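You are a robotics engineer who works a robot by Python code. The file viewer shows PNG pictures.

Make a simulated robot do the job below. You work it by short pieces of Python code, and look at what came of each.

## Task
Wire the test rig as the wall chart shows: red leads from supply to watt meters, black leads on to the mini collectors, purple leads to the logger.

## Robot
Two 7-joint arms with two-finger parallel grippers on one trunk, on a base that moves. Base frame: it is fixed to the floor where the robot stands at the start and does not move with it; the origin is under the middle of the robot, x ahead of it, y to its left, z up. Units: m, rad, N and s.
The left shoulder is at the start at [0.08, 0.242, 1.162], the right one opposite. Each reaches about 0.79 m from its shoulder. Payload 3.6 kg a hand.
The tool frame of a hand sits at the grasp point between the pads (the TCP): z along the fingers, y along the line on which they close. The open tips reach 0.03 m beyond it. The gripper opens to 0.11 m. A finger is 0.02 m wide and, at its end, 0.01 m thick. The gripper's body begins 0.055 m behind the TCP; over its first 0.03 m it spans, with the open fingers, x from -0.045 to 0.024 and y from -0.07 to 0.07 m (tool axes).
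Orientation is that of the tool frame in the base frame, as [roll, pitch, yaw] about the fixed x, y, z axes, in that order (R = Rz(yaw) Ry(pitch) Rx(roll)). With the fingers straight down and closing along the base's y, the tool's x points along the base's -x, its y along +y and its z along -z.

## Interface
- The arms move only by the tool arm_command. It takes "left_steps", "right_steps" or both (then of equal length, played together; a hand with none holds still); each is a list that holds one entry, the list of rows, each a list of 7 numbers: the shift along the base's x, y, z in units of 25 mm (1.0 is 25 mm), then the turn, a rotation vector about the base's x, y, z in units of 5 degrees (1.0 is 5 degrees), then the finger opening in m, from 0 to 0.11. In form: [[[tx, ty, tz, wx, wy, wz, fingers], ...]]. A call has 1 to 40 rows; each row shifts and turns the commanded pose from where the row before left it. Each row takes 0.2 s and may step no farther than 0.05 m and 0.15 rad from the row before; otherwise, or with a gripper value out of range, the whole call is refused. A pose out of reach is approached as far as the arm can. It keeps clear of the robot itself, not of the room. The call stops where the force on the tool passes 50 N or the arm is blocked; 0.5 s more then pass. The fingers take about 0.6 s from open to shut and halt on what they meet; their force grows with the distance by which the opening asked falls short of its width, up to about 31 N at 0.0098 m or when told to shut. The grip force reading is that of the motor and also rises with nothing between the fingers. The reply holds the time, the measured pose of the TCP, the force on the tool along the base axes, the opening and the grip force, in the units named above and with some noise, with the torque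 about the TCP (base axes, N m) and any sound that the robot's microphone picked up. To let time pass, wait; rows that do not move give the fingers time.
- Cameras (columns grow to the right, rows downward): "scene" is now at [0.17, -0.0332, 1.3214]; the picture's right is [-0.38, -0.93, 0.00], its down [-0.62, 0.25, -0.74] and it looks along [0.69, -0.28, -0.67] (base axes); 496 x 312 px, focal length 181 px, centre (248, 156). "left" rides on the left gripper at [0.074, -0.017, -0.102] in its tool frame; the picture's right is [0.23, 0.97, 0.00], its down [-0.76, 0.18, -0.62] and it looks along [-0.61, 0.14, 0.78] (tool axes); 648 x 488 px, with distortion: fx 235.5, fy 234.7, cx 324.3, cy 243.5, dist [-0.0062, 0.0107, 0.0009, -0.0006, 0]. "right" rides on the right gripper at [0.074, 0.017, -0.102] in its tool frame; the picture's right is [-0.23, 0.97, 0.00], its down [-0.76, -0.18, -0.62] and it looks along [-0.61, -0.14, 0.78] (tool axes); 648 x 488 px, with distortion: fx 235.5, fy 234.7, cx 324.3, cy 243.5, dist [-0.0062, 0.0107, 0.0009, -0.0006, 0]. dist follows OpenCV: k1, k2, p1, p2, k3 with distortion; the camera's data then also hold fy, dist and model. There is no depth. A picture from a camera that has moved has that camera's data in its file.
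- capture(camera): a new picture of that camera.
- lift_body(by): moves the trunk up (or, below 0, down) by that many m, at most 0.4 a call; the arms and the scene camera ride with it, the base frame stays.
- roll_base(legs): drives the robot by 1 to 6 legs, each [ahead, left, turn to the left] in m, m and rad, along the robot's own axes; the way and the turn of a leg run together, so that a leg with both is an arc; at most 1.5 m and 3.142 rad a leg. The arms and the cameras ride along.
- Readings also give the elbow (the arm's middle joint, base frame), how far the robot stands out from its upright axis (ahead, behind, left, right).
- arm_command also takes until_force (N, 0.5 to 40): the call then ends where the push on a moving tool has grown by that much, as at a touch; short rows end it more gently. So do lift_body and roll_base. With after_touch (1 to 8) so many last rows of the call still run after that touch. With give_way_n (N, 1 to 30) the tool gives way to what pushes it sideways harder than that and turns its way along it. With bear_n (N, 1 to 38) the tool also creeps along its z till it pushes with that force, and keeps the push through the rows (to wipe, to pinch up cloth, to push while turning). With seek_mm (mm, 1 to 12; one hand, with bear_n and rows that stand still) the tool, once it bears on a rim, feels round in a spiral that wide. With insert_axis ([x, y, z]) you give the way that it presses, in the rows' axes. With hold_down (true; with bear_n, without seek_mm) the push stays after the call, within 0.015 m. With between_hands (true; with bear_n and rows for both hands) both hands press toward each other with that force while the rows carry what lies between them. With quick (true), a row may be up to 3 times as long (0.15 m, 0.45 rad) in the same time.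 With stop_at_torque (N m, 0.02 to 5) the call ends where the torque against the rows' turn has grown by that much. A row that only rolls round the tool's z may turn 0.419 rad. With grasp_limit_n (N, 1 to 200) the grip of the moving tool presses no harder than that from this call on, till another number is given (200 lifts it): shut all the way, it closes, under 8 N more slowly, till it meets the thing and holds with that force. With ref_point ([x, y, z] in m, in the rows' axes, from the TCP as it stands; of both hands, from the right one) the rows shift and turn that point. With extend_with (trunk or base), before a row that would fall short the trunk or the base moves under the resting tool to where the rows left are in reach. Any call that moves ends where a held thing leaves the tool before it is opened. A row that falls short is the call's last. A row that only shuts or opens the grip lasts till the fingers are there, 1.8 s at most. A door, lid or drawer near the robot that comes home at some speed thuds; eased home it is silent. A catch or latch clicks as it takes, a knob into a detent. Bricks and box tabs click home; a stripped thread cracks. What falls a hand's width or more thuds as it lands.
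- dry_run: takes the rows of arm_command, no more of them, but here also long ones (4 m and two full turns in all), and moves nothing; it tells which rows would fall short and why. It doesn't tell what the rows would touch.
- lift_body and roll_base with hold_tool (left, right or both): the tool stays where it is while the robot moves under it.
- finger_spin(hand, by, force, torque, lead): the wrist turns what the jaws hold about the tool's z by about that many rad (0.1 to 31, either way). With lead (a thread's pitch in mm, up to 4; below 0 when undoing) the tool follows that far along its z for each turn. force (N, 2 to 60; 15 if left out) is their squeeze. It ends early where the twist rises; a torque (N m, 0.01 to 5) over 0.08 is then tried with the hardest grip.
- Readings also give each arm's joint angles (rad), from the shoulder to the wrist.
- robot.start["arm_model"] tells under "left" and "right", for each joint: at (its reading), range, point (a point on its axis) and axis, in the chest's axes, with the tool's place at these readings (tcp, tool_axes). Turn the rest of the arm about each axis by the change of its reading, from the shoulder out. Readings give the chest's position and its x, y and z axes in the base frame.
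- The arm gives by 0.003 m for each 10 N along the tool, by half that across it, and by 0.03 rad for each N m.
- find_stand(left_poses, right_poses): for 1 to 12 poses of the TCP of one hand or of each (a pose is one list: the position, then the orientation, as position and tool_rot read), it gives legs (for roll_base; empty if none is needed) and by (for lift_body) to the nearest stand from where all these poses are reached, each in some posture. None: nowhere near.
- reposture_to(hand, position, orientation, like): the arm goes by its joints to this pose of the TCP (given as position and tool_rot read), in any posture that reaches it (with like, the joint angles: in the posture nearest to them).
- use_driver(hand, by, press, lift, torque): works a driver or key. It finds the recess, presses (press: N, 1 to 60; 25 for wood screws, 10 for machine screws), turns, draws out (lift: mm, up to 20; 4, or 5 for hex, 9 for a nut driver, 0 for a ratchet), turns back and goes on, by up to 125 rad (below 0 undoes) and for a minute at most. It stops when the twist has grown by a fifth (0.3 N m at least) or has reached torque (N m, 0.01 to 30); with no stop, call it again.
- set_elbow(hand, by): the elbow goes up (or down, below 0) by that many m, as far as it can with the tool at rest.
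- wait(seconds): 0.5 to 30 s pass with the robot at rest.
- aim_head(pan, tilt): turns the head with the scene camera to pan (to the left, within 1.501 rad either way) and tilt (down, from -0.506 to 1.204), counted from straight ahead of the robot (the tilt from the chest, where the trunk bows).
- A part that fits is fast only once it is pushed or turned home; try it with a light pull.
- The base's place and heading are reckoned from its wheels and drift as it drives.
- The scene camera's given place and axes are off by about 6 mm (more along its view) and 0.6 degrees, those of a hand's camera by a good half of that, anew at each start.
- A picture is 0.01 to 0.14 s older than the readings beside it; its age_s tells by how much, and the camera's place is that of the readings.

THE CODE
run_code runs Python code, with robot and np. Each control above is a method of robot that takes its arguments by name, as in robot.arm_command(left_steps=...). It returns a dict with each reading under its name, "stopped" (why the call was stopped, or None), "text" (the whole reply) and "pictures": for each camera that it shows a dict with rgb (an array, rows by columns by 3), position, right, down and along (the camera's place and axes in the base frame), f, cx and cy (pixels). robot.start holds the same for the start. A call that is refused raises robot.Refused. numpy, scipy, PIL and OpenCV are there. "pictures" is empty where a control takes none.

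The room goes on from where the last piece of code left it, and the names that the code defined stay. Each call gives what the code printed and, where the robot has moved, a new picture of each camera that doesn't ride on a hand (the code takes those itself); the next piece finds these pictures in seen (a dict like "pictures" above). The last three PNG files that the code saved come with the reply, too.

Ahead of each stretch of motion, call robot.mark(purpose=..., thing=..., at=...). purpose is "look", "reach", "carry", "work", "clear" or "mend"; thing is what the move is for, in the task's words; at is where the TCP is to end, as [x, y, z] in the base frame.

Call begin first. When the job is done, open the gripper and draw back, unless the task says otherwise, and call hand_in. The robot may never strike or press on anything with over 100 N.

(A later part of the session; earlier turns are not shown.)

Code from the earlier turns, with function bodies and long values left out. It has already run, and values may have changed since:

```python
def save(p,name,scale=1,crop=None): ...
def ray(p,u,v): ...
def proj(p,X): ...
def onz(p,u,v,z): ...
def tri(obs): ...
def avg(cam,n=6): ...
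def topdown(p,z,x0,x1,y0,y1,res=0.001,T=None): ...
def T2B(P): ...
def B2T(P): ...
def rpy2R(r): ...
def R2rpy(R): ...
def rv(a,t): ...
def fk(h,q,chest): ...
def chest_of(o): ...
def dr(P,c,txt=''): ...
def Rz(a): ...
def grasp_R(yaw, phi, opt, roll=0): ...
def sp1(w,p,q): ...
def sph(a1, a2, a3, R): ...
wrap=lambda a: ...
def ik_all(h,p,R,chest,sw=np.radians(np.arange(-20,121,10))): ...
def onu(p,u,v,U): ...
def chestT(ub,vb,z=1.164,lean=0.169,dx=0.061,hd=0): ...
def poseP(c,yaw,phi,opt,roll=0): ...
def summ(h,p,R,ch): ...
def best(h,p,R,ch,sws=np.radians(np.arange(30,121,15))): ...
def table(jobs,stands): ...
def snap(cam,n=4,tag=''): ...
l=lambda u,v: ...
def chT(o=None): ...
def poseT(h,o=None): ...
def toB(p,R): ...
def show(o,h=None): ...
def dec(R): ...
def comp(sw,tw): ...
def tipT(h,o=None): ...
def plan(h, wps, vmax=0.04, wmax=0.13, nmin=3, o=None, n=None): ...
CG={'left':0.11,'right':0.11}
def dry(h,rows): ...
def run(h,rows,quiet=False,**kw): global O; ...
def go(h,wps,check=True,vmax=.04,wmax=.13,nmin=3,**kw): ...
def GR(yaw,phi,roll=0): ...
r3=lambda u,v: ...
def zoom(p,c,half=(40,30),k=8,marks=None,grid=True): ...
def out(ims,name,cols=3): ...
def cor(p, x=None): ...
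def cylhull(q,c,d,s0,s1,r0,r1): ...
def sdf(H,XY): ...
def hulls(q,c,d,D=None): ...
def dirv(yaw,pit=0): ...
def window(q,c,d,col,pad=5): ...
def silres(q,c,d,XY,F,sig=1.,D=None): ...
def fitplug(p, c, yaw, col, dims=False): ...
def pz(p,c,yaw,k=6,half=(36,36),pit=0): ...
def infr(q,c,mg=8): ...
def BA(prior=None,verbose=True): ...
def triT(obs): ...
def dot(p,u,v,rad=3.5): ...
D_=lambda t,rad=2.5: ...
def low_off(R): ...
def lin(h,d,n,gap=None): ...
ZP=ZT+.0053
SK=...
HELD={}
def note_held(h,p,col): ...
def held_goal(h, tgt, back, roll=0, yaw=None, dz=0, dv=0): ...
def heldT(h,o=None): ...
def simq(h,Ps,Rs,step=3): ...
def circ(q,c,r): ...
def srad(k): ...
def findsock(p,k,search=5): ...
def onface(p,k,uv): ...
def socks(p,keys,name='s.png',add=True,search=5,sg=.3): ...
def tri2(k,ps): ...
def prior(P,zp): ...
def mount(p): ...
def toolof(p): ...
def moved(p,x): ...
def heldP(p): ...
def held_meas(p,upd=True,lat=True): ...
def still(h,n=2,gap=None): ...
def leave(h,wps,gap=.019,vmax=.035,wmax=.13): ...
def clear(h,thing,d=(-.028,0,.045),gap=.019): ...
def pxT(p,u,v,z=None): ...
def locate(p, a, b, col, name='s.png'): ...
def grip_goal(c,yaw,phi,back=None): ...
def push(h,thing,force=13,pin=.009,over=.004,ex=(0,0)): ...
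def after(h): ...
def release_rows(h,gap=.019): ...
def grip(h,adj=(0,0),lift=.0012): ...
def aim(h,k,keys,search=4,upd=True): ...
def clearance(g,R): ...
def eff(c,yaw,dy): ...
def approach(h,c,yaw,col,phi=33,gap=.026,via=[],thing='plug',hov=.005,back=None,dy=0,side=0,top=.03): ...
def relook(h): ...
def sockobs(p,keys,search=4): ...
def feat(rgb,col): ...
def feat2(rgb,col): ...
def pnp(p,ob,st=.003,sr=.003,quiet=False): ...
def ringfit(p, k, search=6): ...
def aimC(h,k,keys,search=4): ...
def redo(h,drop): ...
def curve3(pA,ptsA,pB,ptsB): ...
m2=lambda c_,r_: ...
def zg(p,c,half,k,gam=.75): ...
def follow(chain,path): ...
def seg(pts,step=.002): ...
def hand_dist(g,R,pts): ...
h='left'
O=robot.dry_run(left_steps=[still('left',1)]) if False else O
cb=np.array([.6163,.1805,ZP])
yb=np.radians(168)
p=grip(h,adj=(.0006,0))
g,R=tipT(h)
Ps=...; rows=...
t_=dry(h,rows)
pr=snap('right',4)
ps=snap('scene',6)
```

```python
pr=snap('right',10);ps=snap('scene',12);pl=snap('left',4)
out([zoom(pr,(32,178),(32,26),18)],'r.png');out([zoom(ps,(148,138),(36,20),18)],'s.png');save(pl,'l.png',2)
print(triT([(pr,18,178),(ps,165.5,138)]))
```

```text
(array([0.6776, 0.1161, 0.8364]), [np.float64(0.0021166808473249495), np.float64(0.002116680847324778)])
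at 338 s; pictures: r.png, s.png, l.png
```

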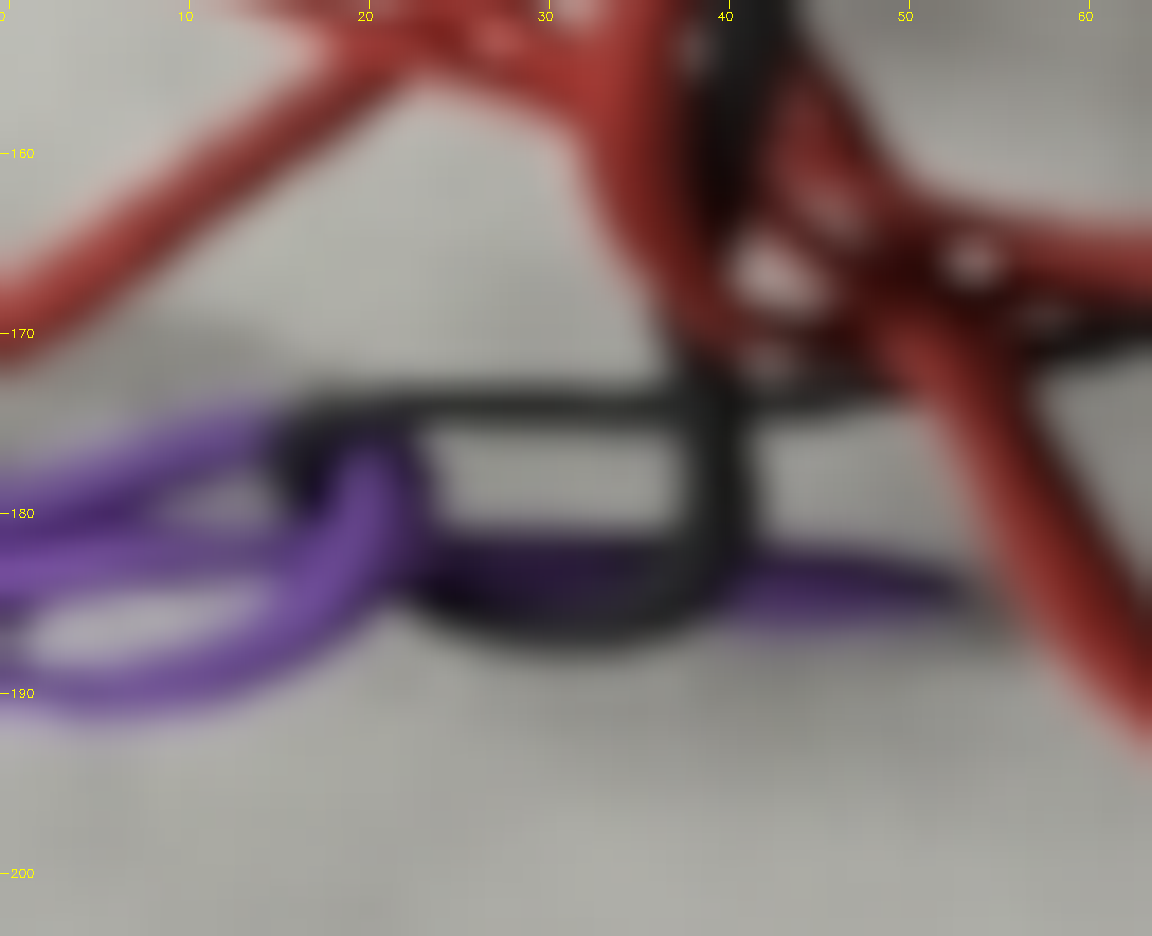

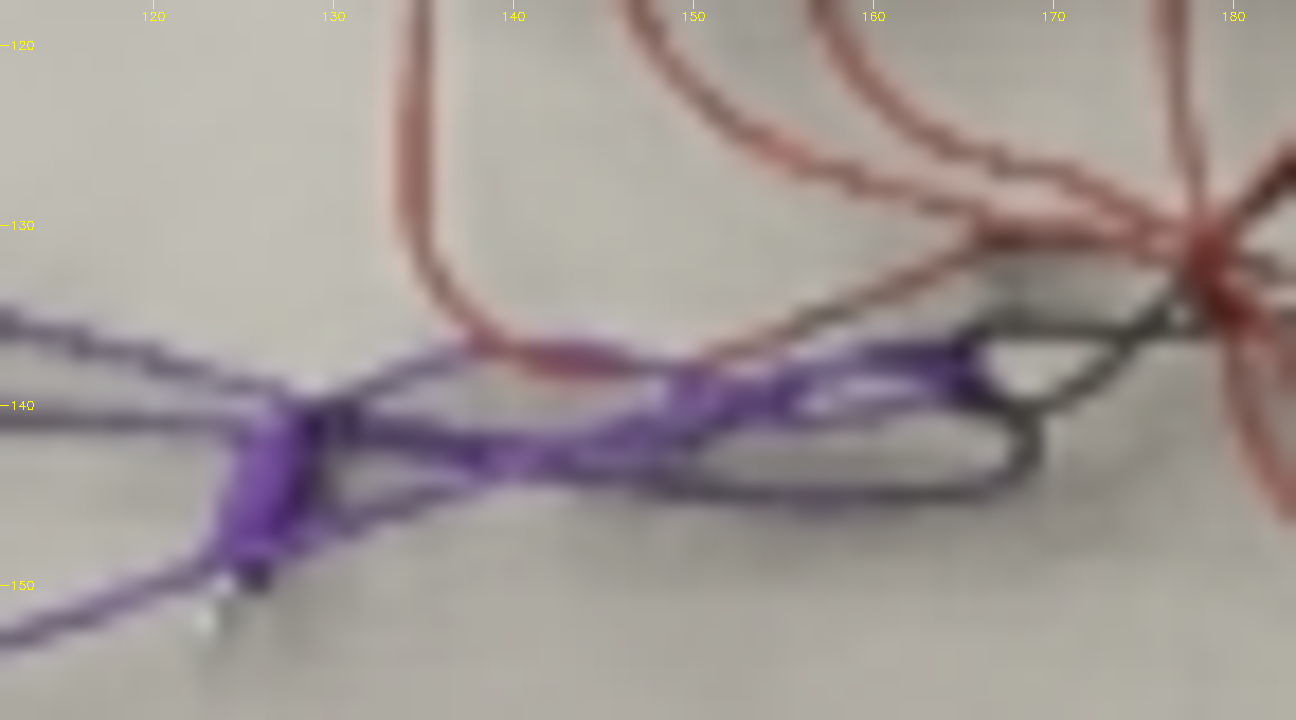

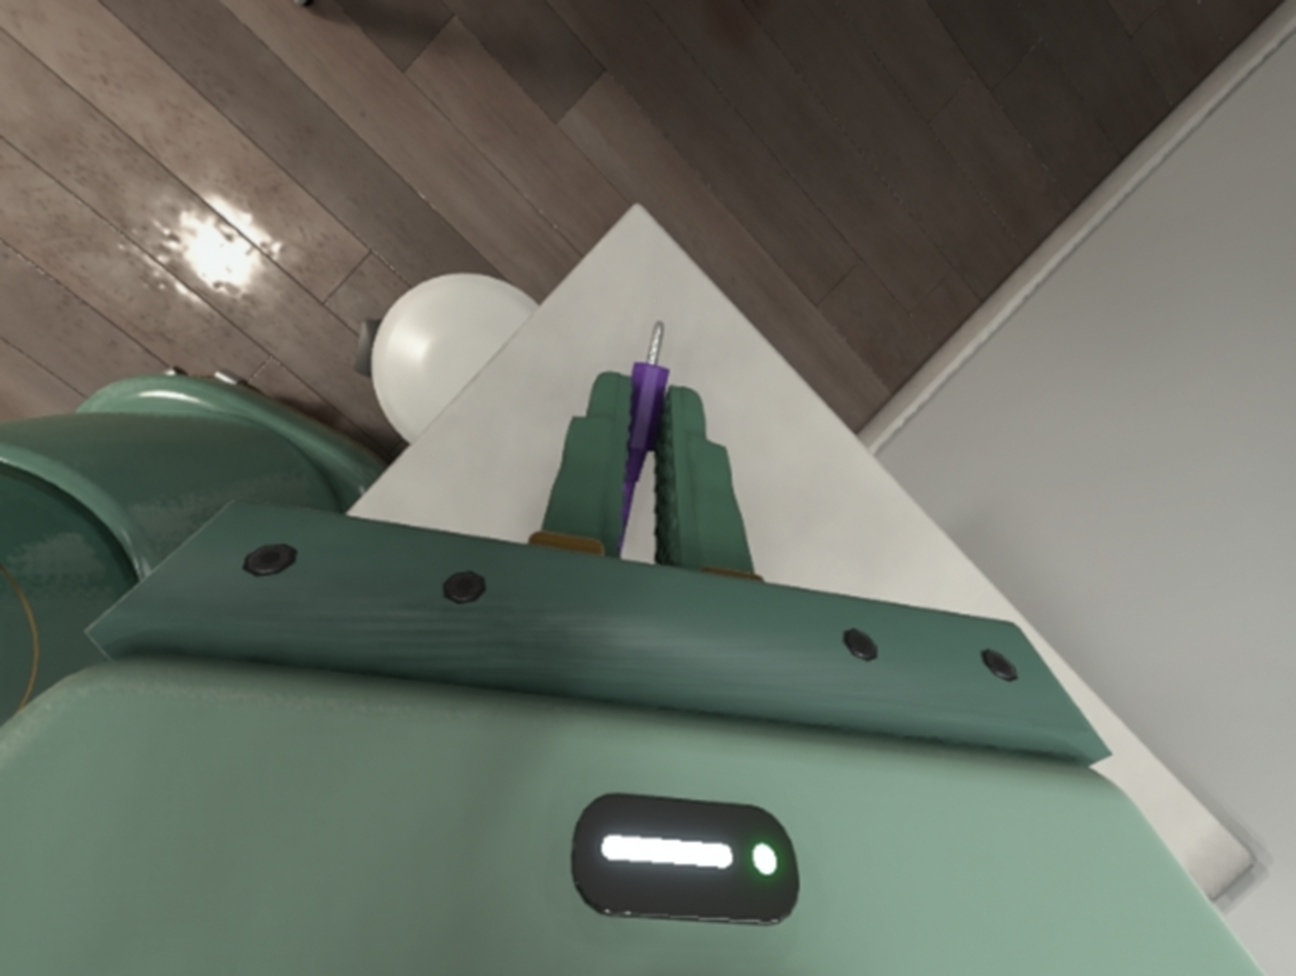

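```python
t,R=poseT('left');H=HELD['left'];rear=t+R@H['c']-R@H['d']*.038;print(rear)
qs,qr=cor(ps),cor(pr)
# taut strand: scene px, lying in the vertical plane through the hand and the hook
hook=np.array([.6776,.1161,.8364])
for a,b in[((14,175),(163,137.3)),((21,178),(166,138.5)),((10,189),(160,140.5)),((10,189),(160,137.5)),((5,178),(160,137.5)),((5,178),(160,140.5)),((30,174),(169,135.5)),((30,187),(169,140)),((55,185),(169,142))]:
    print(a,b,triT([(pr,*a),(ps,*b)]))
L=seg([rear,hook],.01);print(proj(qr,L[-6:]).round(1),proj(qs,L[::5]).round(1))
```

```text
[0.5293 0.3802 0.8645]
(14, 175) (163, 137.3) (array([0.6813, 0.1257, 0.8336]), [np.float64(0.001628836121625182), np.float64(0.0016288361216251336)])
(21, 178) (166, 138.5) (array([0.6778, 0.1157, 0.8339]), [np.float64(0.00237467614558011), np.float64(0.0023746761455801643)])
(10, 189) (160, 140.5) (array([0.6648, 0.1278, 0.8385]), [np.float64(0.0004889318947974512), np.float64(0.0004889318947972935)])
(10, 189) (160, 137.5) (array([0.6672, 0.1237, 0.8447]), [np.float64(0.0034416835790834753), np.float64(0.0034416835790833304)])
(5, 178) (160, 137.5) (array([0.677 , 0.1319, 0.8377]), [np.float64(0.0012560763150590358), np.float64(0.0012560763150590154)])
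(5, 178) (160, 140.5) (array([0.6745, 0.1358, 0.8317]), [np.float64(0.005341041604593111), np.float64(0.005341041604593014)])
(30, 174) (169, 135.5) (array([0.6854, 0.1065, 0.8347]), [np.float64(0.0007545924228568454), np.float64(0.0007545924228570473)])
(30, 187) (169, 140) (array([0.6686, 0.102 , 0.8377]), [np.float64(0.0009887814530491366), np.float64(0.0009887814530489777)])
(55, 185) (169, 142) (array([0.6759, 0.1124, 0.8099]), [np.float64(0.0026172352687712066), np.float64(0.0026172352687712512)])
[[-15.5 196.5]
 [ -8.2 193.1]
 [ -0.9 189.7]
 [  6.3 186.3]
 [ 13.5 182.8]
 [ 20.6 179.4]] [[ 42.3 175.6]
 [ 65.4 168.4]
 [ 87.  161.7]
 [107.4 155.3]
 [126.6 149.4]
 [144.7 143.7]
 [161.8 138.4]]
at 338 s; pictures: none, as the robot has not moved
```

```python
gy,Ry=held_goal(h,SK['YD'],.044,roll=-12)
for yaw,phi,end in[(110,50,(.58,.42,1.30)),(100,60,(.60,.42,1.30)),(80,55,(.62,.42,1.30)),(70,65,(.64,.42,1.31)),(60,60,(.64,.44,1.30))]:
    w=[(np.array([.54,.43,1.05]),GR((122+yaw)/2,(31+phi)/2),0),(np.array(end),GR(yaw,phi),0)]
    rows,Ps,Rs=plan(h,w,vmax=.06,wmax=.2);print(yaw,phi,len(rows),dry(h,rows)[:200])
    rows,Ps,Rs=plan(h,w+[(np.array([.68,.22,1.12]),GR(40,40),0,-1),(np.array([.72,.07,.97]),GR(10,31,-8),0,-1),(gy+[-.01,0,.05],Ry,0,-1),(gy,Ry,0)],vmax=.06,wmax=.2);print('   ',len(rows),dry(h,rows)[:200])
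```

```text
110 50 10 every row is in reach
    22 left hand would fall short: row 17 (row 17: joint 4 at its end (1 is at the shoulder); short by 0.03 m and 0.087 rad; another posture of the arm reaches the last pose; with extend_with the robot looks
100 60 10 every row is in reach
    21 left hand would fall short: row 16 (row 16: joint 4 at its end (1 is at the shoulder); short by 0.04 m and 0.122 rad; another posture of the arm reaches the last pose; with extend_with the robot looks
80 55 10 every row is in reach
    20 left hand would fall short: row 15, 16 (row 15: joint 4 at its end (1 is at the shoulder); short by 0.04 m and 0.122 rad; another posture of the arm reaches the last pose; with extend_with the robot l
70 65 10 every row is in reach
    21 left hand would fall short: row 16 (row 16: joint 4 at its end (1 is at the shoulder); short by 0.058 m and 0.175 rad; another posture of the arm reaches the last pose; with extend_with the robot look
60 60 10 every row is in reach
    21 left hand would fall short: row 16 (row 16: joint 4 at its end (1 is at the shoulder); short by 0.049 m and 0.14 rad; another posture of the arm reaches the last pose; with extend_with the robot looks
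at 338 s; pictures: scene
```

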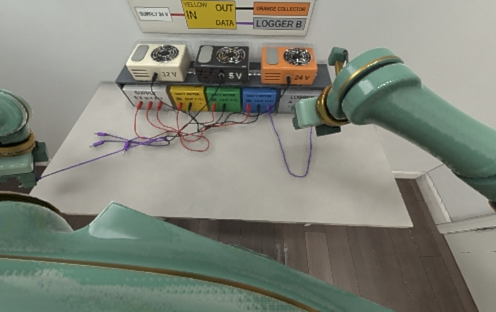

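```python
rows,Ps,Rs=plan(h,[(np.array([.535,.40,1.0]),GR(117,36),0.),(np.array([.555,.395,1.13]),GR(112,43),0.)],vmax=.02)
print(len(rows),dry(h,rows));robot.mark(purpose='work',thing='purple lead',at=T2B(Ps[-1]).tolist());run(h,rows,until_force=3)
pr=snap('right',4);ps=snap('scene',8);out([zoom(pr,(100,140),(100,100),5)],'r.png');save(ps,'s.png',7,(50,60,230,180))
```

```text
16 every row is in reach
t=347.1 stopped=stopped in row 13 (left hand): the force on the tool changed by as much as was asked; the commanded pose now lies on the row's line, as far along as the tool got
 left T[0.5527 0.3831 1.0931] F[ 2.6 -2.1 -2. ] M[-0.05 -0.02  0.  ] gap 0.01 grip 31.5 q[ 0.95  2.2  -0.86  2.22  2.38 -2.38  0.17]
 | left joints allow a turn about the tool's z of: [3.491, -3.142] | stopped in row 13 (left hand): the force on the tool changed by as much as was asked; the commanded pose now lies on the row's line, as far along as the tool got
at 347 s; pictures: scene, r.png, s.png
```

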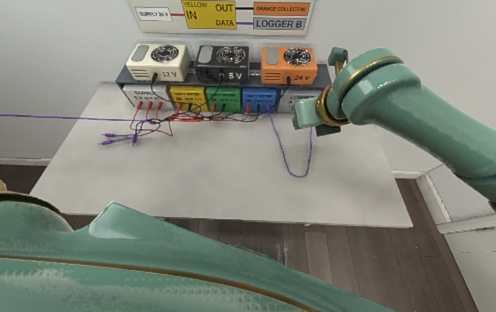

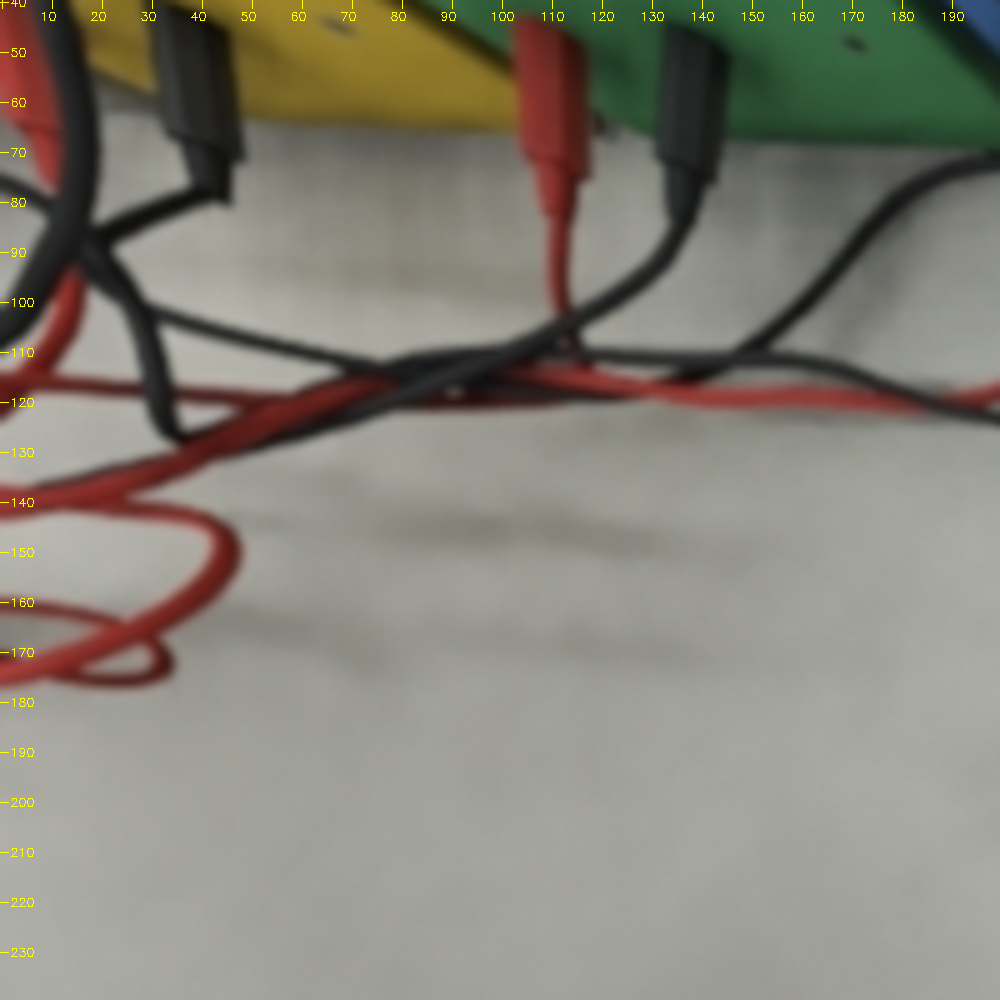

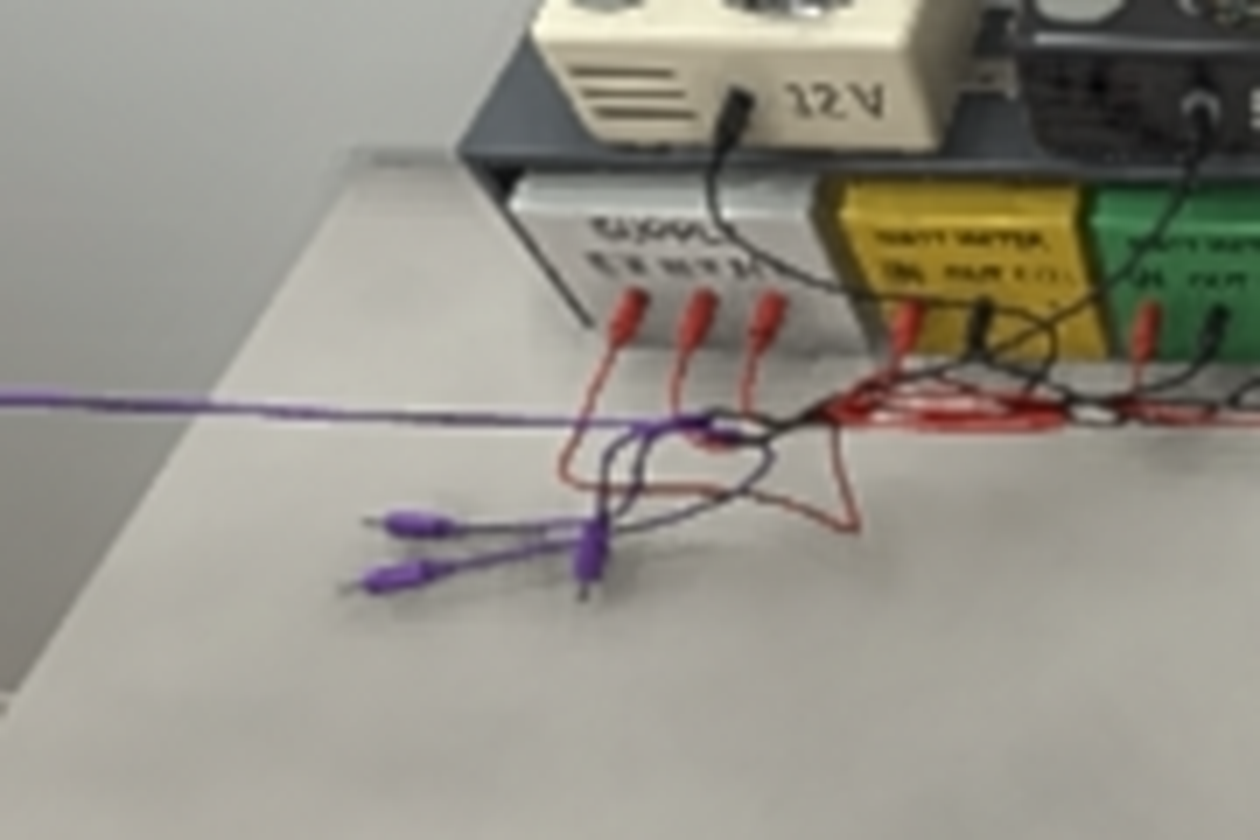

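```python
ps=snap('scene',16);pr=snap('right',6);pl=snap('left',4)
out([zoom(ps,(148,128),(36,22),18)],'s.png');save(pr,'r.png',2);save(pl,'l.png',2)
```

```text
at 347 s; pictures: s.png, r.png, l.png
```

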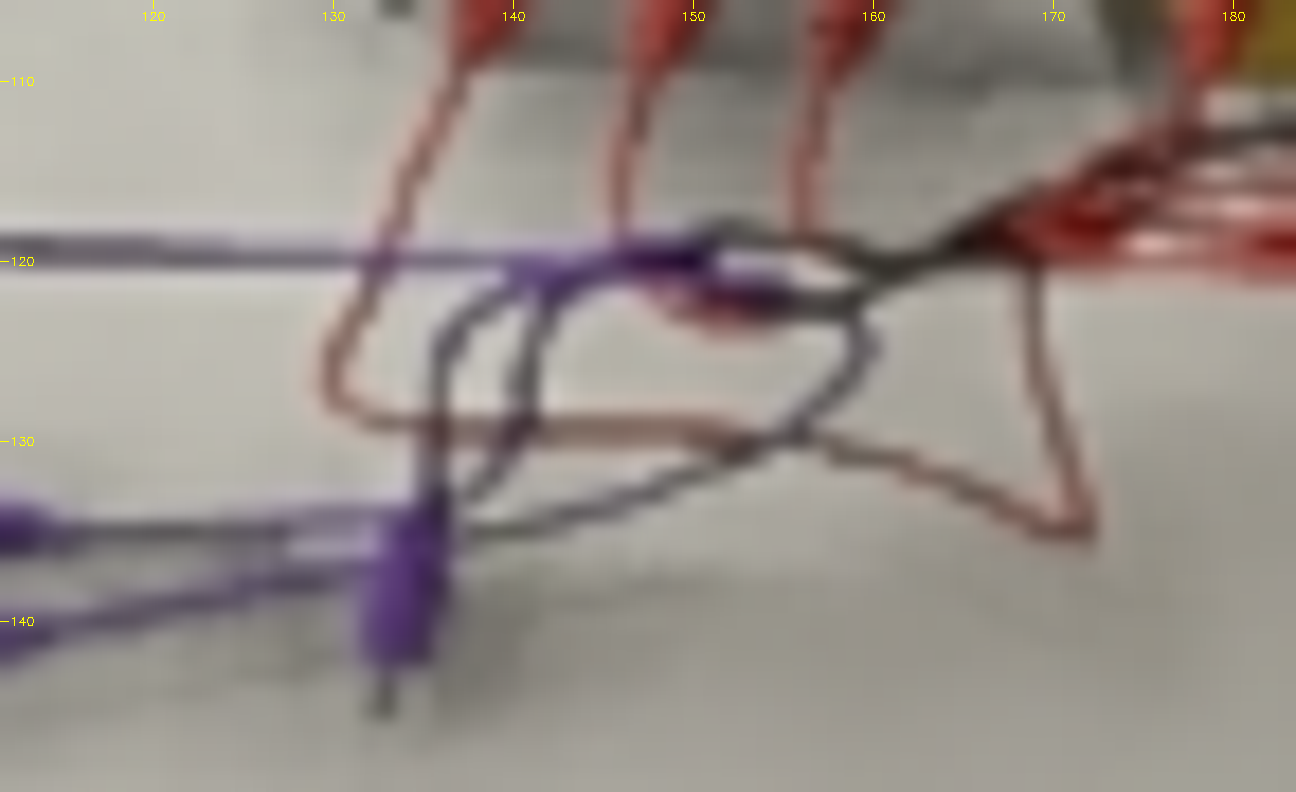

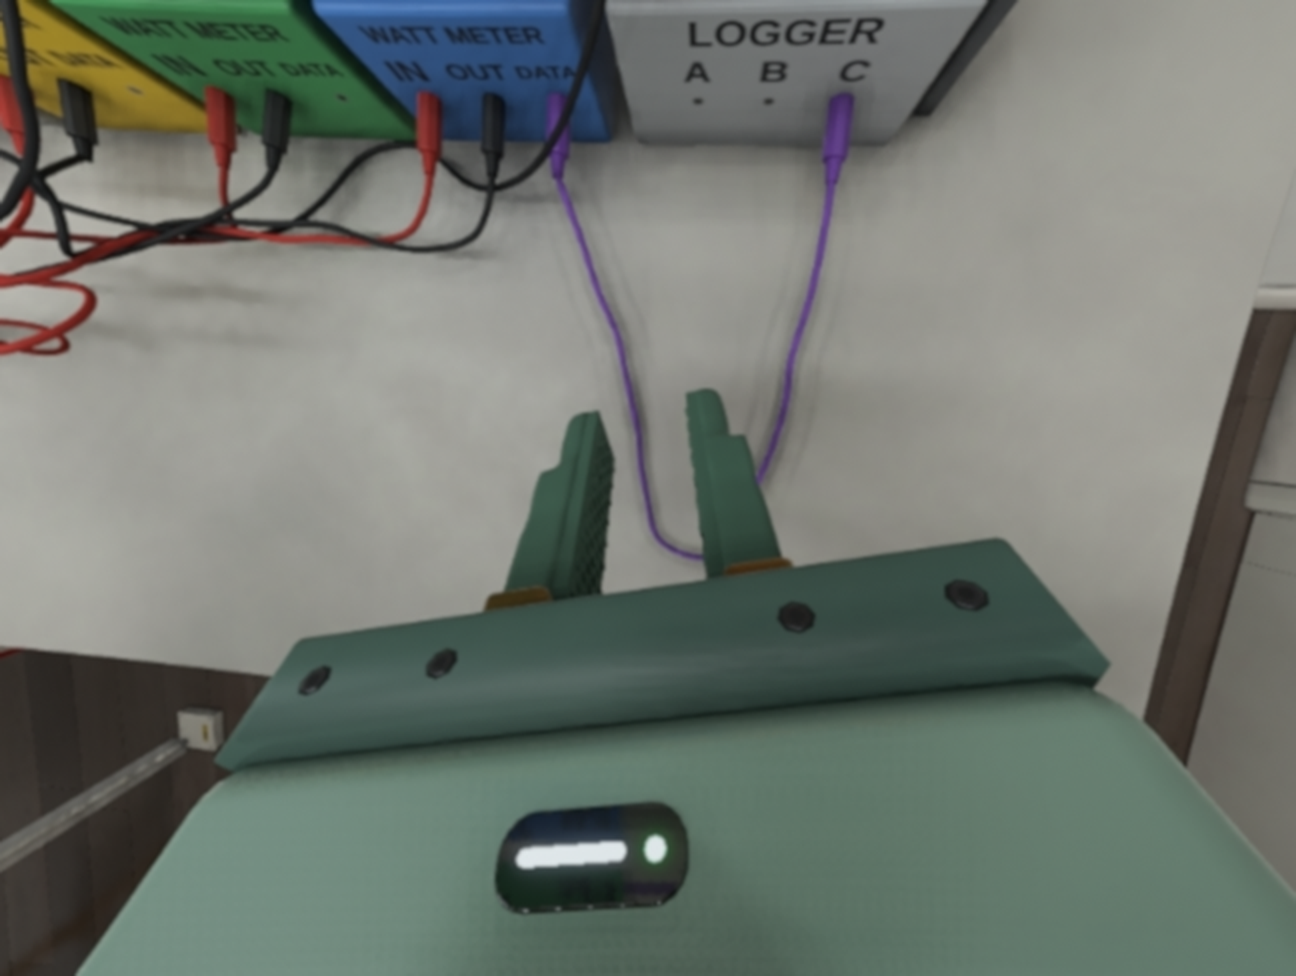

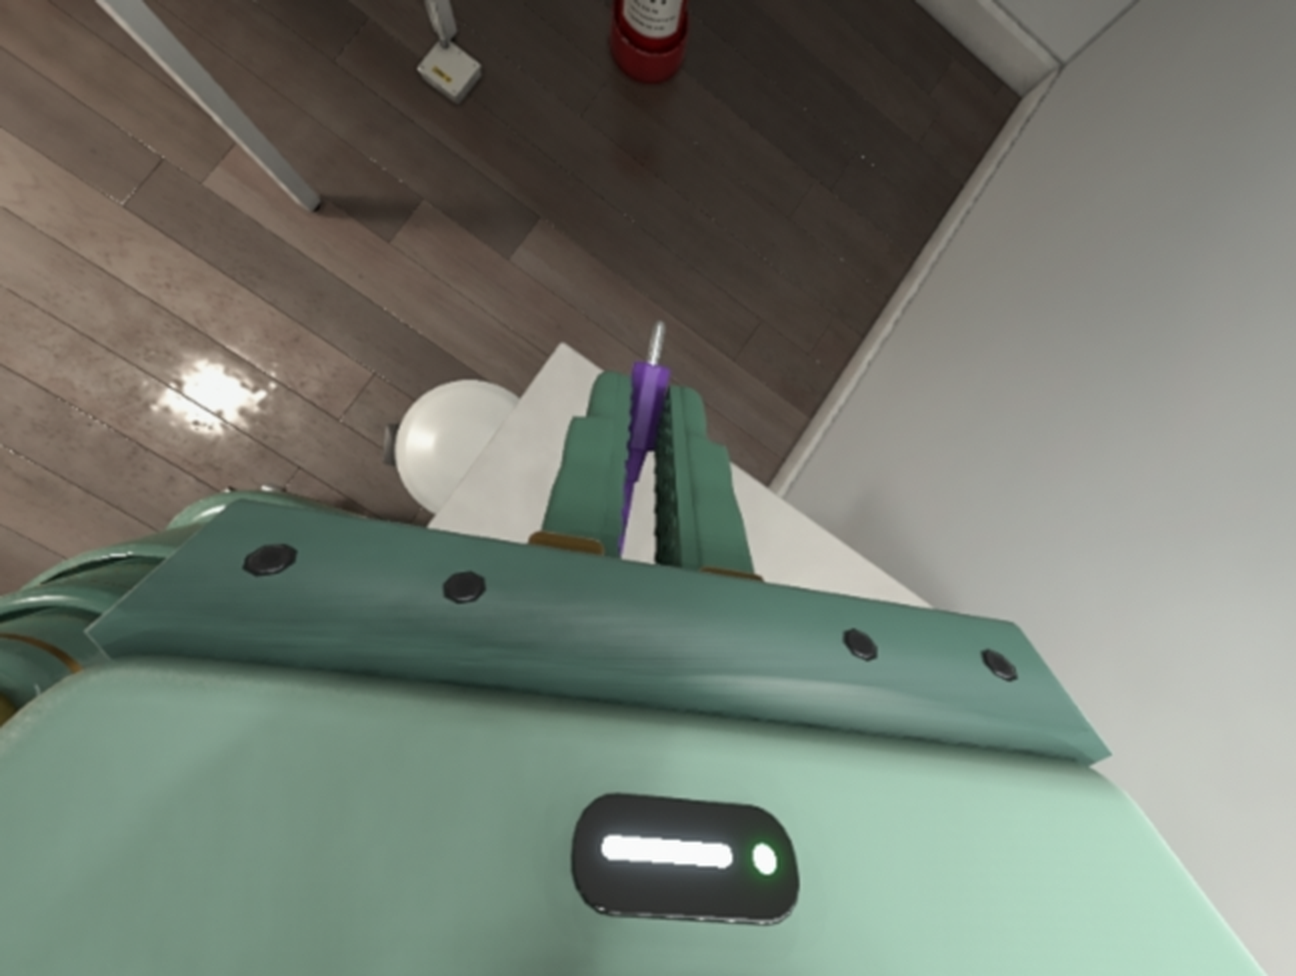

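```python
t,R=poseT('left');H=HELD['left'];rear=t+R@H['c']-R@H['d']*.038;qs=cor(ps)
for z in np.arange(.86,.94,.01):
    P=onz(qs,151,120,z);print(P.round(3),np.linalg.norm(P-rear).round(3))
print(rear,onz(qs,133.5,142,ZP+.003))
for tip,yaw,phi in[((.60,.10,.92),70,50),((.60,.08,.92),60,50),((.61,.06,.93),60,45)]:
    rows,Ps,Rs=plan('right',[(np.array([.62,-.08,.97]),GR((15+yaw)/2+10,(30+phi)/2),.02),(np.array(tip),GR(yaw,phi),.02)],vmax=.05);print(len(rows),dry('right',rows)[:250])
```

```text
[0.724 0.163 0.86 ] 0.341
[0.716 0.156 0.87 ] 0.336
[0.708 0.149 0.88 ] 0.331
[0.699 0.141 0.89 ] 0.327
[0.691 0.134 0.9  ] 0.324
[0.683 0.127 0.91 ] 0.321
[0.674 0.12  0.92 ] 0.318
[0.666 0.113 0.93 ] 0.317
[0.5562 0.3772 1.0658] [0.6752 0.2284 0.8085]
11 every row is in reach
11 every row is in reach
10 every row is in reach
at 347 s; pictures: scene
```

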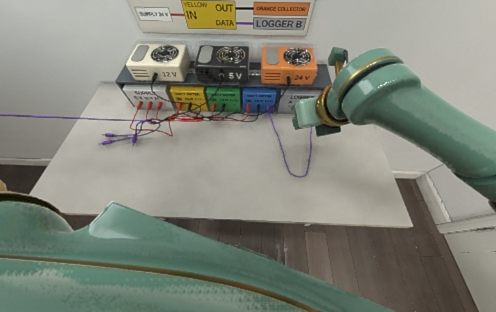

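```python
def run2(L,Rr,**kw):
    global O
    n=max(len(L),len(Rr));L=L+[[0,0,0,0,0,0,L[-1][6]]]*(n-len(L));Rr=Rr+[[0,0,0,0,0,0,Rr[-1][6]]]*(n-len(Rr))
    O=robot.arm_command(left_steps=[L],right_steps=[Rr],**kw);CG['left']=L[-1][6];CG['right']=Rr[-1][6];show(O,'left');show(O,'right');return O
hook=np.array([.69,.135,.90]);d=hook-rear;d/=np.linalg.norm(d)
rows,Ps,Rs=plan('right',[(np.array([.62,-.09,.965]),GR(45,40),.026),(np.array([.605,.06,.925]),GR(62,48),.026)],vmax=.04)
print(dry('right',rows));robot.mark(purpose='look',thing='purple lead caught on a black lead',at=T2B(Ps[-1]).tolist())
run2(lin('left',d*.012,3,0.),rows)
pr=snap('right',10);ps=snap('scene',8);save(pr,'r.png',2);print(proj(cor(pr),hook));out([zoom(pr,proj(cor(pr),hook).ravel(),(100,75),6)],'l.png')
```

```text
every row is in reach
t=350.2 stopped=None
 left T[0.5569 0.3754 1.0884] F[ 0.4 -0.9 -0.9] M[0.   0.02 0.03] gap 0.01 grip 31.4 q[ 0.92  2.18 -0.84  2.23  2.38 -2.37  0.2 ]
 | left joints allow a turn about the tool's z of: [3.491, -3.142] | right joints allow a turn about the tool's z of: [1.047, -1.396]
t=350.2 stopped=None
 right T[0.5969 0.0438 0.9419] F[ 0.1 -0.3 -1.1] M[ 0.01  0.02 -0.01] gap 0.026 grip 0.0 q[ 1.1  -0.23 -1.41  1.68  1.02 -1.31 -2.38]
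 | left joints allow a turn about the tool's z of: [3.491, -3.142] | right joints allow a turn about the tool's z of: [1.047, -1.396]
[[362.9512  88.7228]]
at 350 s; pictures: scene, r.png, l.png
```

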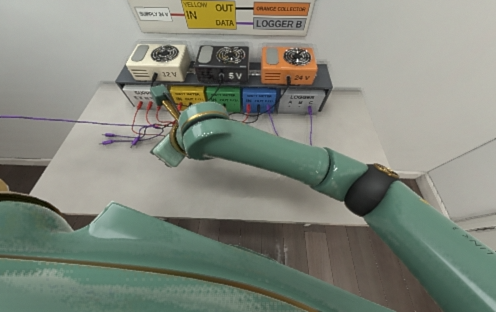

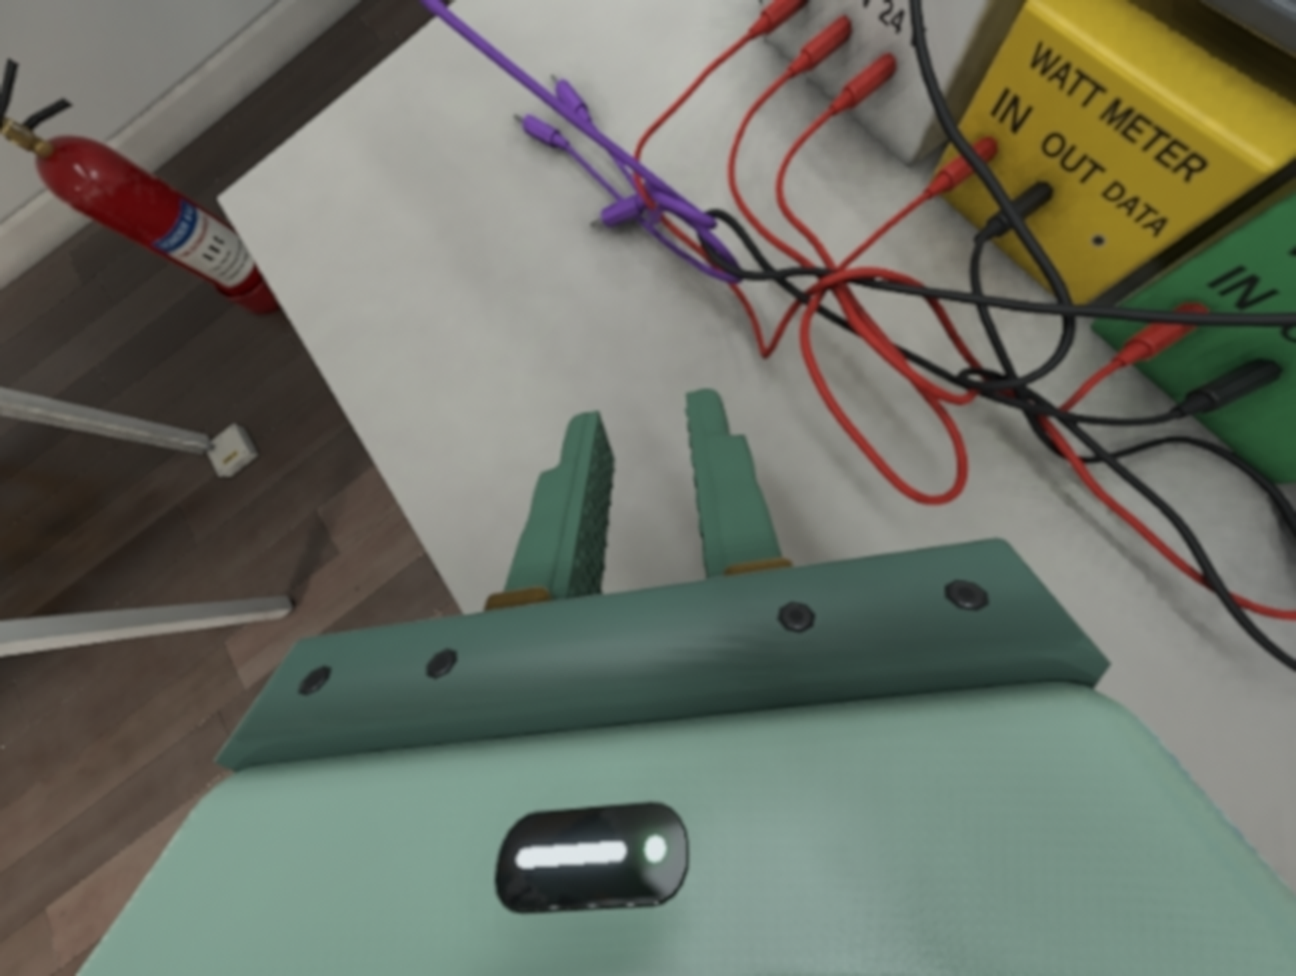

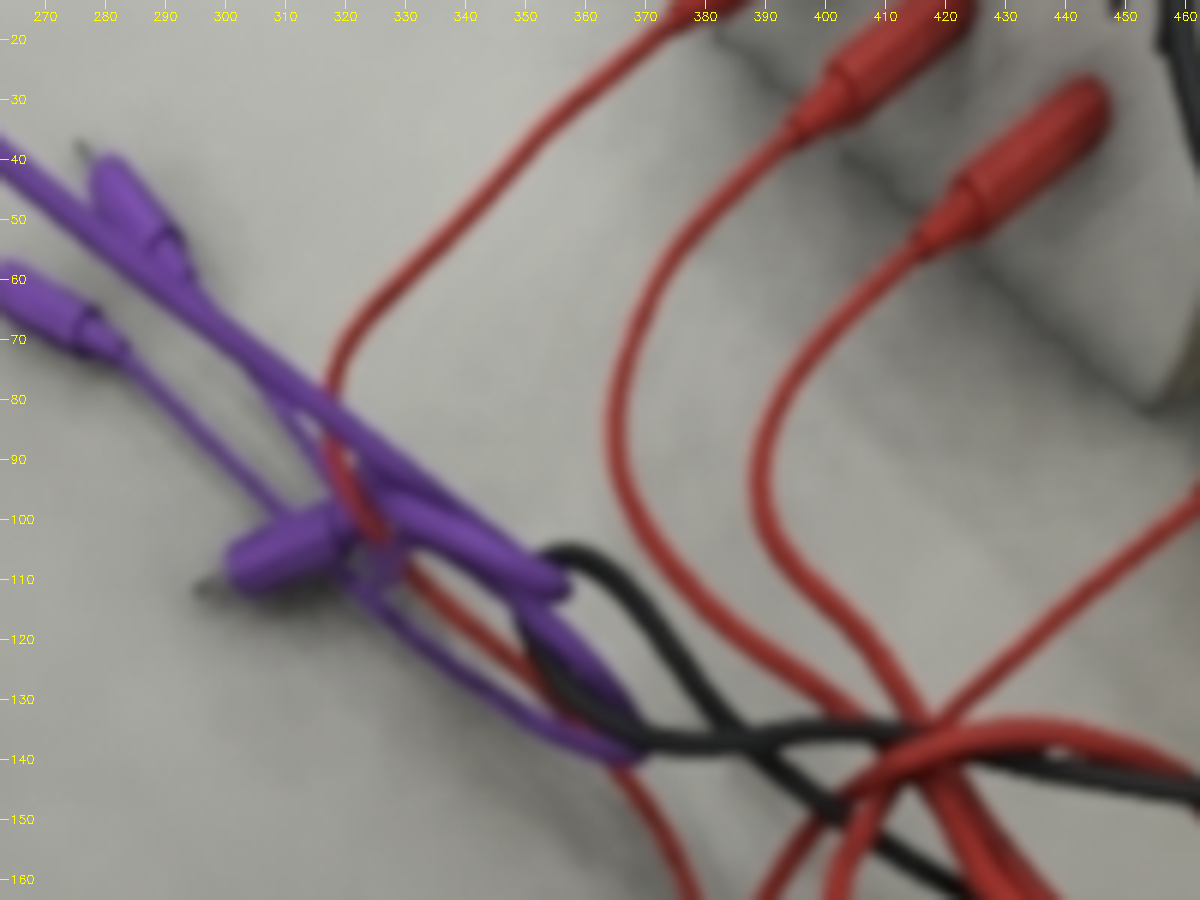

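```python
pr=snap('right',16);ps=snap('scene',16)
z=zoom(pr,(342,112),(44,36),14);z=np.clip((z/255.)**.7*255,0,255).astype(np.uint8);out([z],'r.png');out([zoom(ps,(142,128),(36,22),18)],'s.png')
```

```text
at 350 s; pictures: r.png, s.png
```

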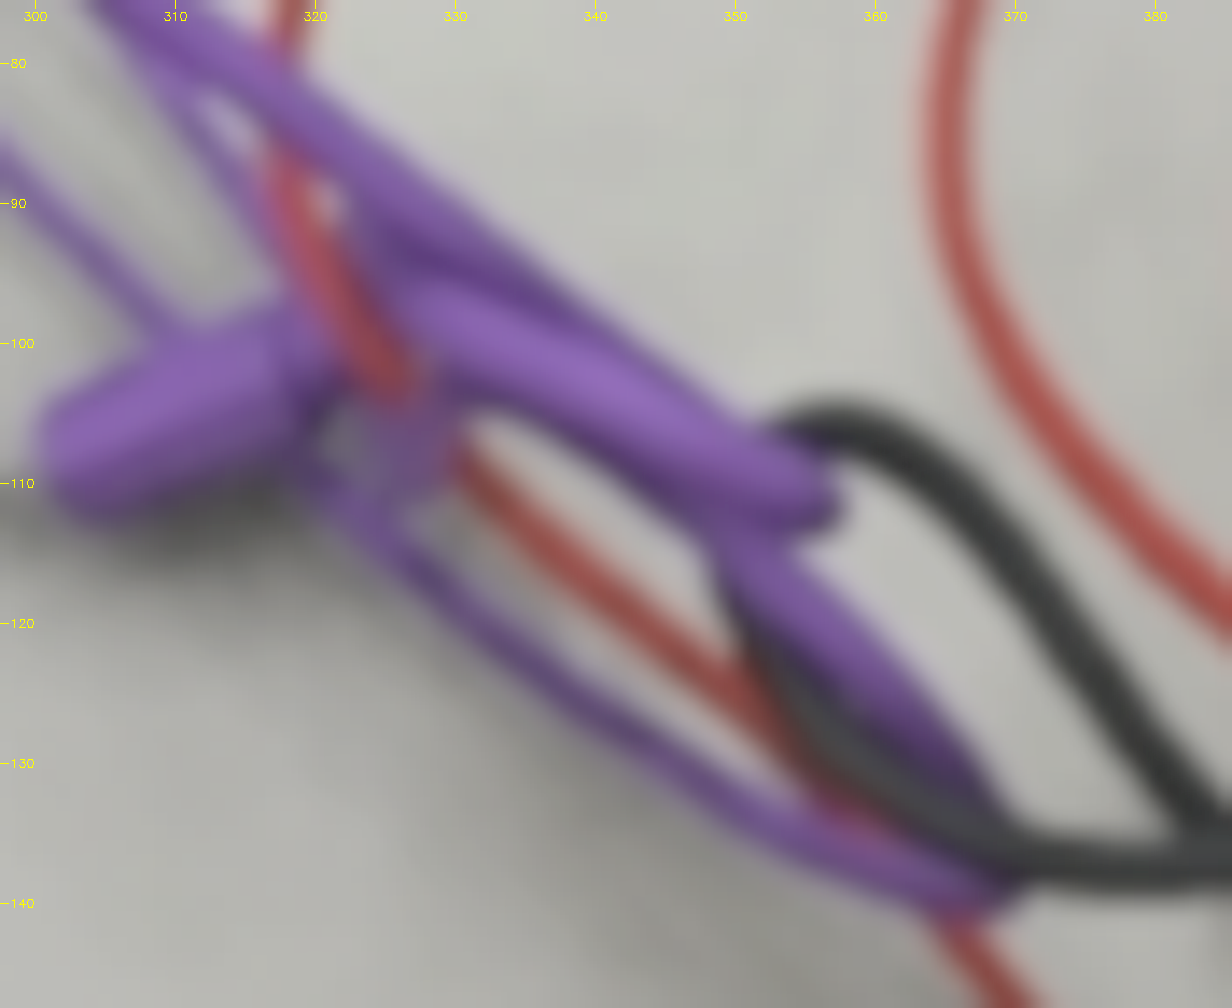

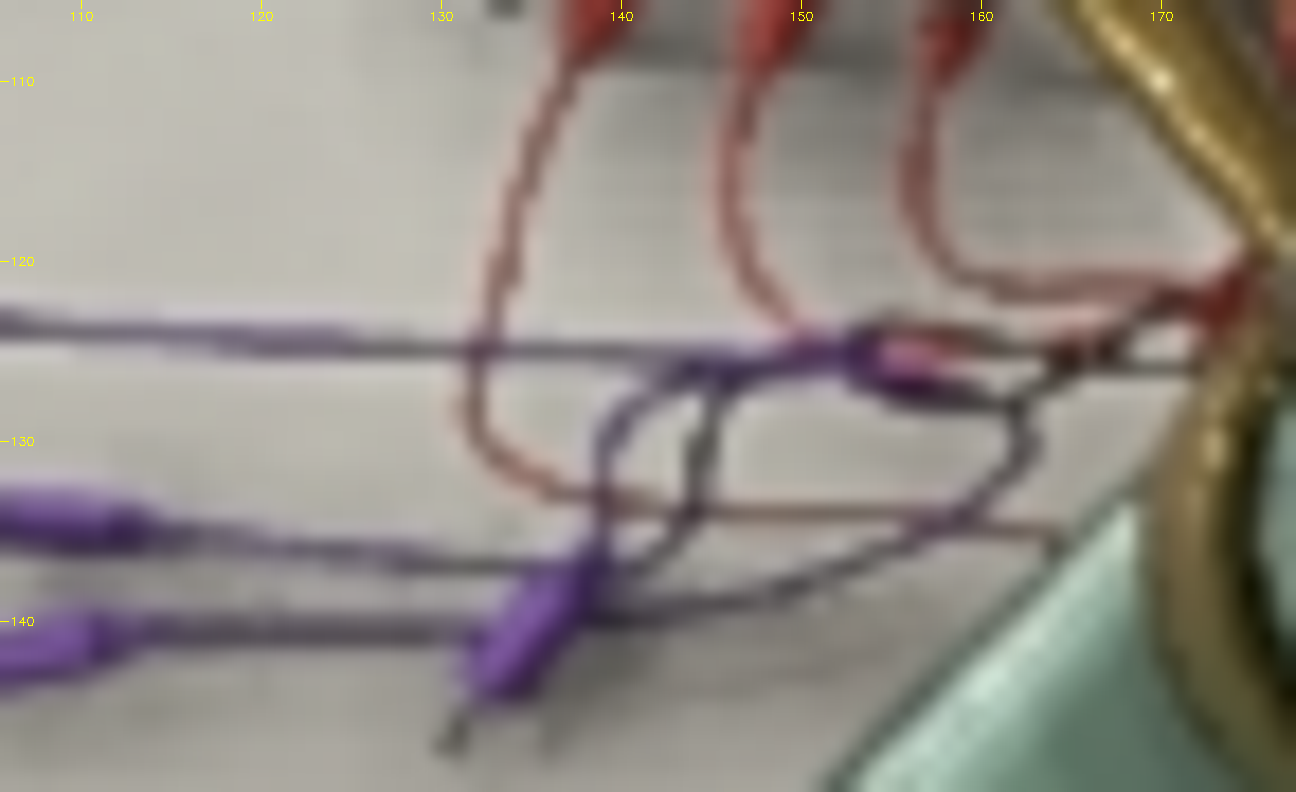

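```python
print([ (j['range']) for j in robot.start['arm_model']['left']['joints']] if 'joints' in robot.start['arm_model']['left'] else robot.start['arm_model']['left'].keys())
A_=np.array([.74,0,.87]);print(tipT('left')[0],np.linalg.norm(tipT('left')[0]-A_))
cands=dict(
 a=[(np.array([.67,.285,1.22]),GR(75,52),0),(np.array([.73,.115,1.31]),GR(35,58),0,-1),(np.array([.72,-.08,1.32]),GR(0,60),0,-1),(np.array([.68,-.32,1.33]),GR(-25,60),0,-1)],
 b=[(np.array([.67,.285,1.22]),GR(75,45),0),(np.array([.73,.115,1.31]),GR(35,45),0,-1),(np.array([.72,-.08,1.32]),GR(0,45),0,-1),(np.array([.68,-.32,1.33]),GR(-15,45),0,-1)],
 c=[(np.array([.68,.285,1.22]),GR(70,55),0),(np.array([.76,.115,1.31]),GR(25,65),0,-1),(np.array([.76,-.08,1.32]),GR(-10,70),0,-1),(np.array([.70,-.32,1.33]),GR(-35,70),0,-1)])
for nm,w in cands.items():
    rows,Ps,Rs=plan('left',w,vmax=.05,wmax=.15);print(nm,len(rows),dry('left',rows)[:260])
rowsR,PsR,RsR=plan('right',[(np.array([.57,-.25,.94]),GR(55,68),.026)],vmax=.04);print(len(rowsR),dry('right',rowsR)[:200])
```

```text
dict_keys(['at', 'range', 'point', 'axis', 'slides', 'tcp', 'tool_axes'])
[0.5507 0.3895 1.07  ] 0.47701120768412075
a 21 left hand would fall short: row 17, 18, 19, 20, 21 (row 17: joint 2 at its end (1 is at the shoulder); short by 0.046 m and 0.087 rad; another posture of the arm reaches the last pose; with extend_with the robot looks for a place from which the rows are in rea
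b 21 left hand would fall short: row 16, 17, 18, 19, 20, 21 (row 16: joint 2 at its end (1 is at the shoulder); short by 0.024 m and 0.035 rad; another posture of the arm reaches the last pose; with extend_with the robot looks for a place from which the rows are in
c 22 left hand would fall short: row 19, 20, 21, 22 (row 19: joint 2 at its end (1 is at the shoulder); short by 0.031 m and 0.052 rad; another posture of the arm reaches the last pose; with extend_with the robot looks for a place from which the rows are in reach)
10 every row is in reach
at 350 s; pictures: scene
```

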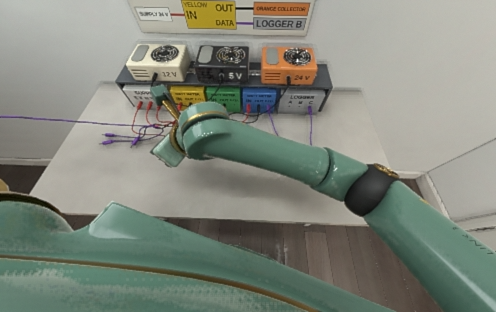

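```python
print(np.array(robot.start['arm_model']['left']['range']).round(2).tolist())
pre=[(np.array([.68,.285,1.22]),GR(70,55),0),(np.array([.75,.115,1.31]),GR(20,62),0,-1)]
gb,Rb=held_goal('left',SK['LB'],.044,roll=-10)
for end,Re in[((.74,-.20,1.40),GR(-35,68)),((.74,-.26,1.38),GR(-50,68)),((.72,-.32,1.34),GR(-60,70)),((.74,-.15,1.46),GR(-30,72))]:
    w=pre+[(np.array([.76,-.06,1.32]),GR(-18,66),0,-1),(np.array(end),Re,0,-1)]
    rows,Ps,Rs=plan('left',w,vmax=.05,wmax=.15);print(end,len(rows),dry('left',rows)[:160])
    rows,Ps,Rs=plan('left',w+[(np.array([.74,-.28,1.08]),GR(-20,45,-8),0),(gb+[-.01,0,.06],Rb,0),(gb,Rb,0)],vmax=.06,wmax=.18);print('  LB',len(rows),dry('left',rows)[:160])
    rows,Ps,Rs=plan('left',w+[(np.array([.76,-.05,1.08]),GR(-5,35,-8),0),(gy+[-.01,0,.06],Ry,0),(gy,Ry,0)],vmax=.06,wmax=.18);print('  YD',len(rows),dry('left',rows)[:160])
```

```text
[[-1.15, 2.97], [-0.4, 2.57], [-2.57, 2.57], [0.03, 2.51], [-2.86, 2.86], [-2.86, 2.86], [-3.0, 3.0]]
(0.74, -0.2, 1.4) 22 every row is in reach
  LB 28 left hand would fall short: row 18, 19, 20, 21, 22, 23, 24, 25, 26, 27, 28 (row 18: joint 2 at its end (1 is at the shoulder); short by 0.015 m and 0.035 rad; a
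  YD 29 every row is in reach
(0.74, -0.26, 1.38) 22 every row is in reach
  LB 28 left hand would fall short: row 18, 19, 20, 21, 22, 23, 24, 25, 26, 27, 28 (row 18: joint 2 at its end (1 is at the shoulder); short by 0.009 m and 0.017 rad; a
  YD 30 every row is in reach
(0.72, -0.32, 1.34) 23 left hand would fall short: row 22, 23 (row 22: joint 2 at its end (1 is at the shoulder); short by 0.029 m and 0.087 rad; another posture of the arm reaches th
  LB 29 left hand would fall short: row 19, 20, 21, 22, 23, 24, 25, 26, 27, 28, 29 (row 19: joint 2 at its end (1 is at the shoulder); short by 0.04 m and 0.105 rad; an
  YD 31 left hand would fall short: row 18, 19, 20 (row 18: joint 2 at its end (1 is at the shoulder); short by 0.016 m and 0.052 rad; another posture of the arm reache
(0.74, -0.15, 1.46) 22 every row is in reach
  LB 29 left hand would fall short: row 19, 20, 21, 22, 23, 24, 25, 26, 27, 28, 29 (row 19: joint 2 at its end (1 is at the shoulder); short by 0.02 m and 0.017 rad; an
  YD 29 every row is in reach
at 350 s; pictures: scene
```

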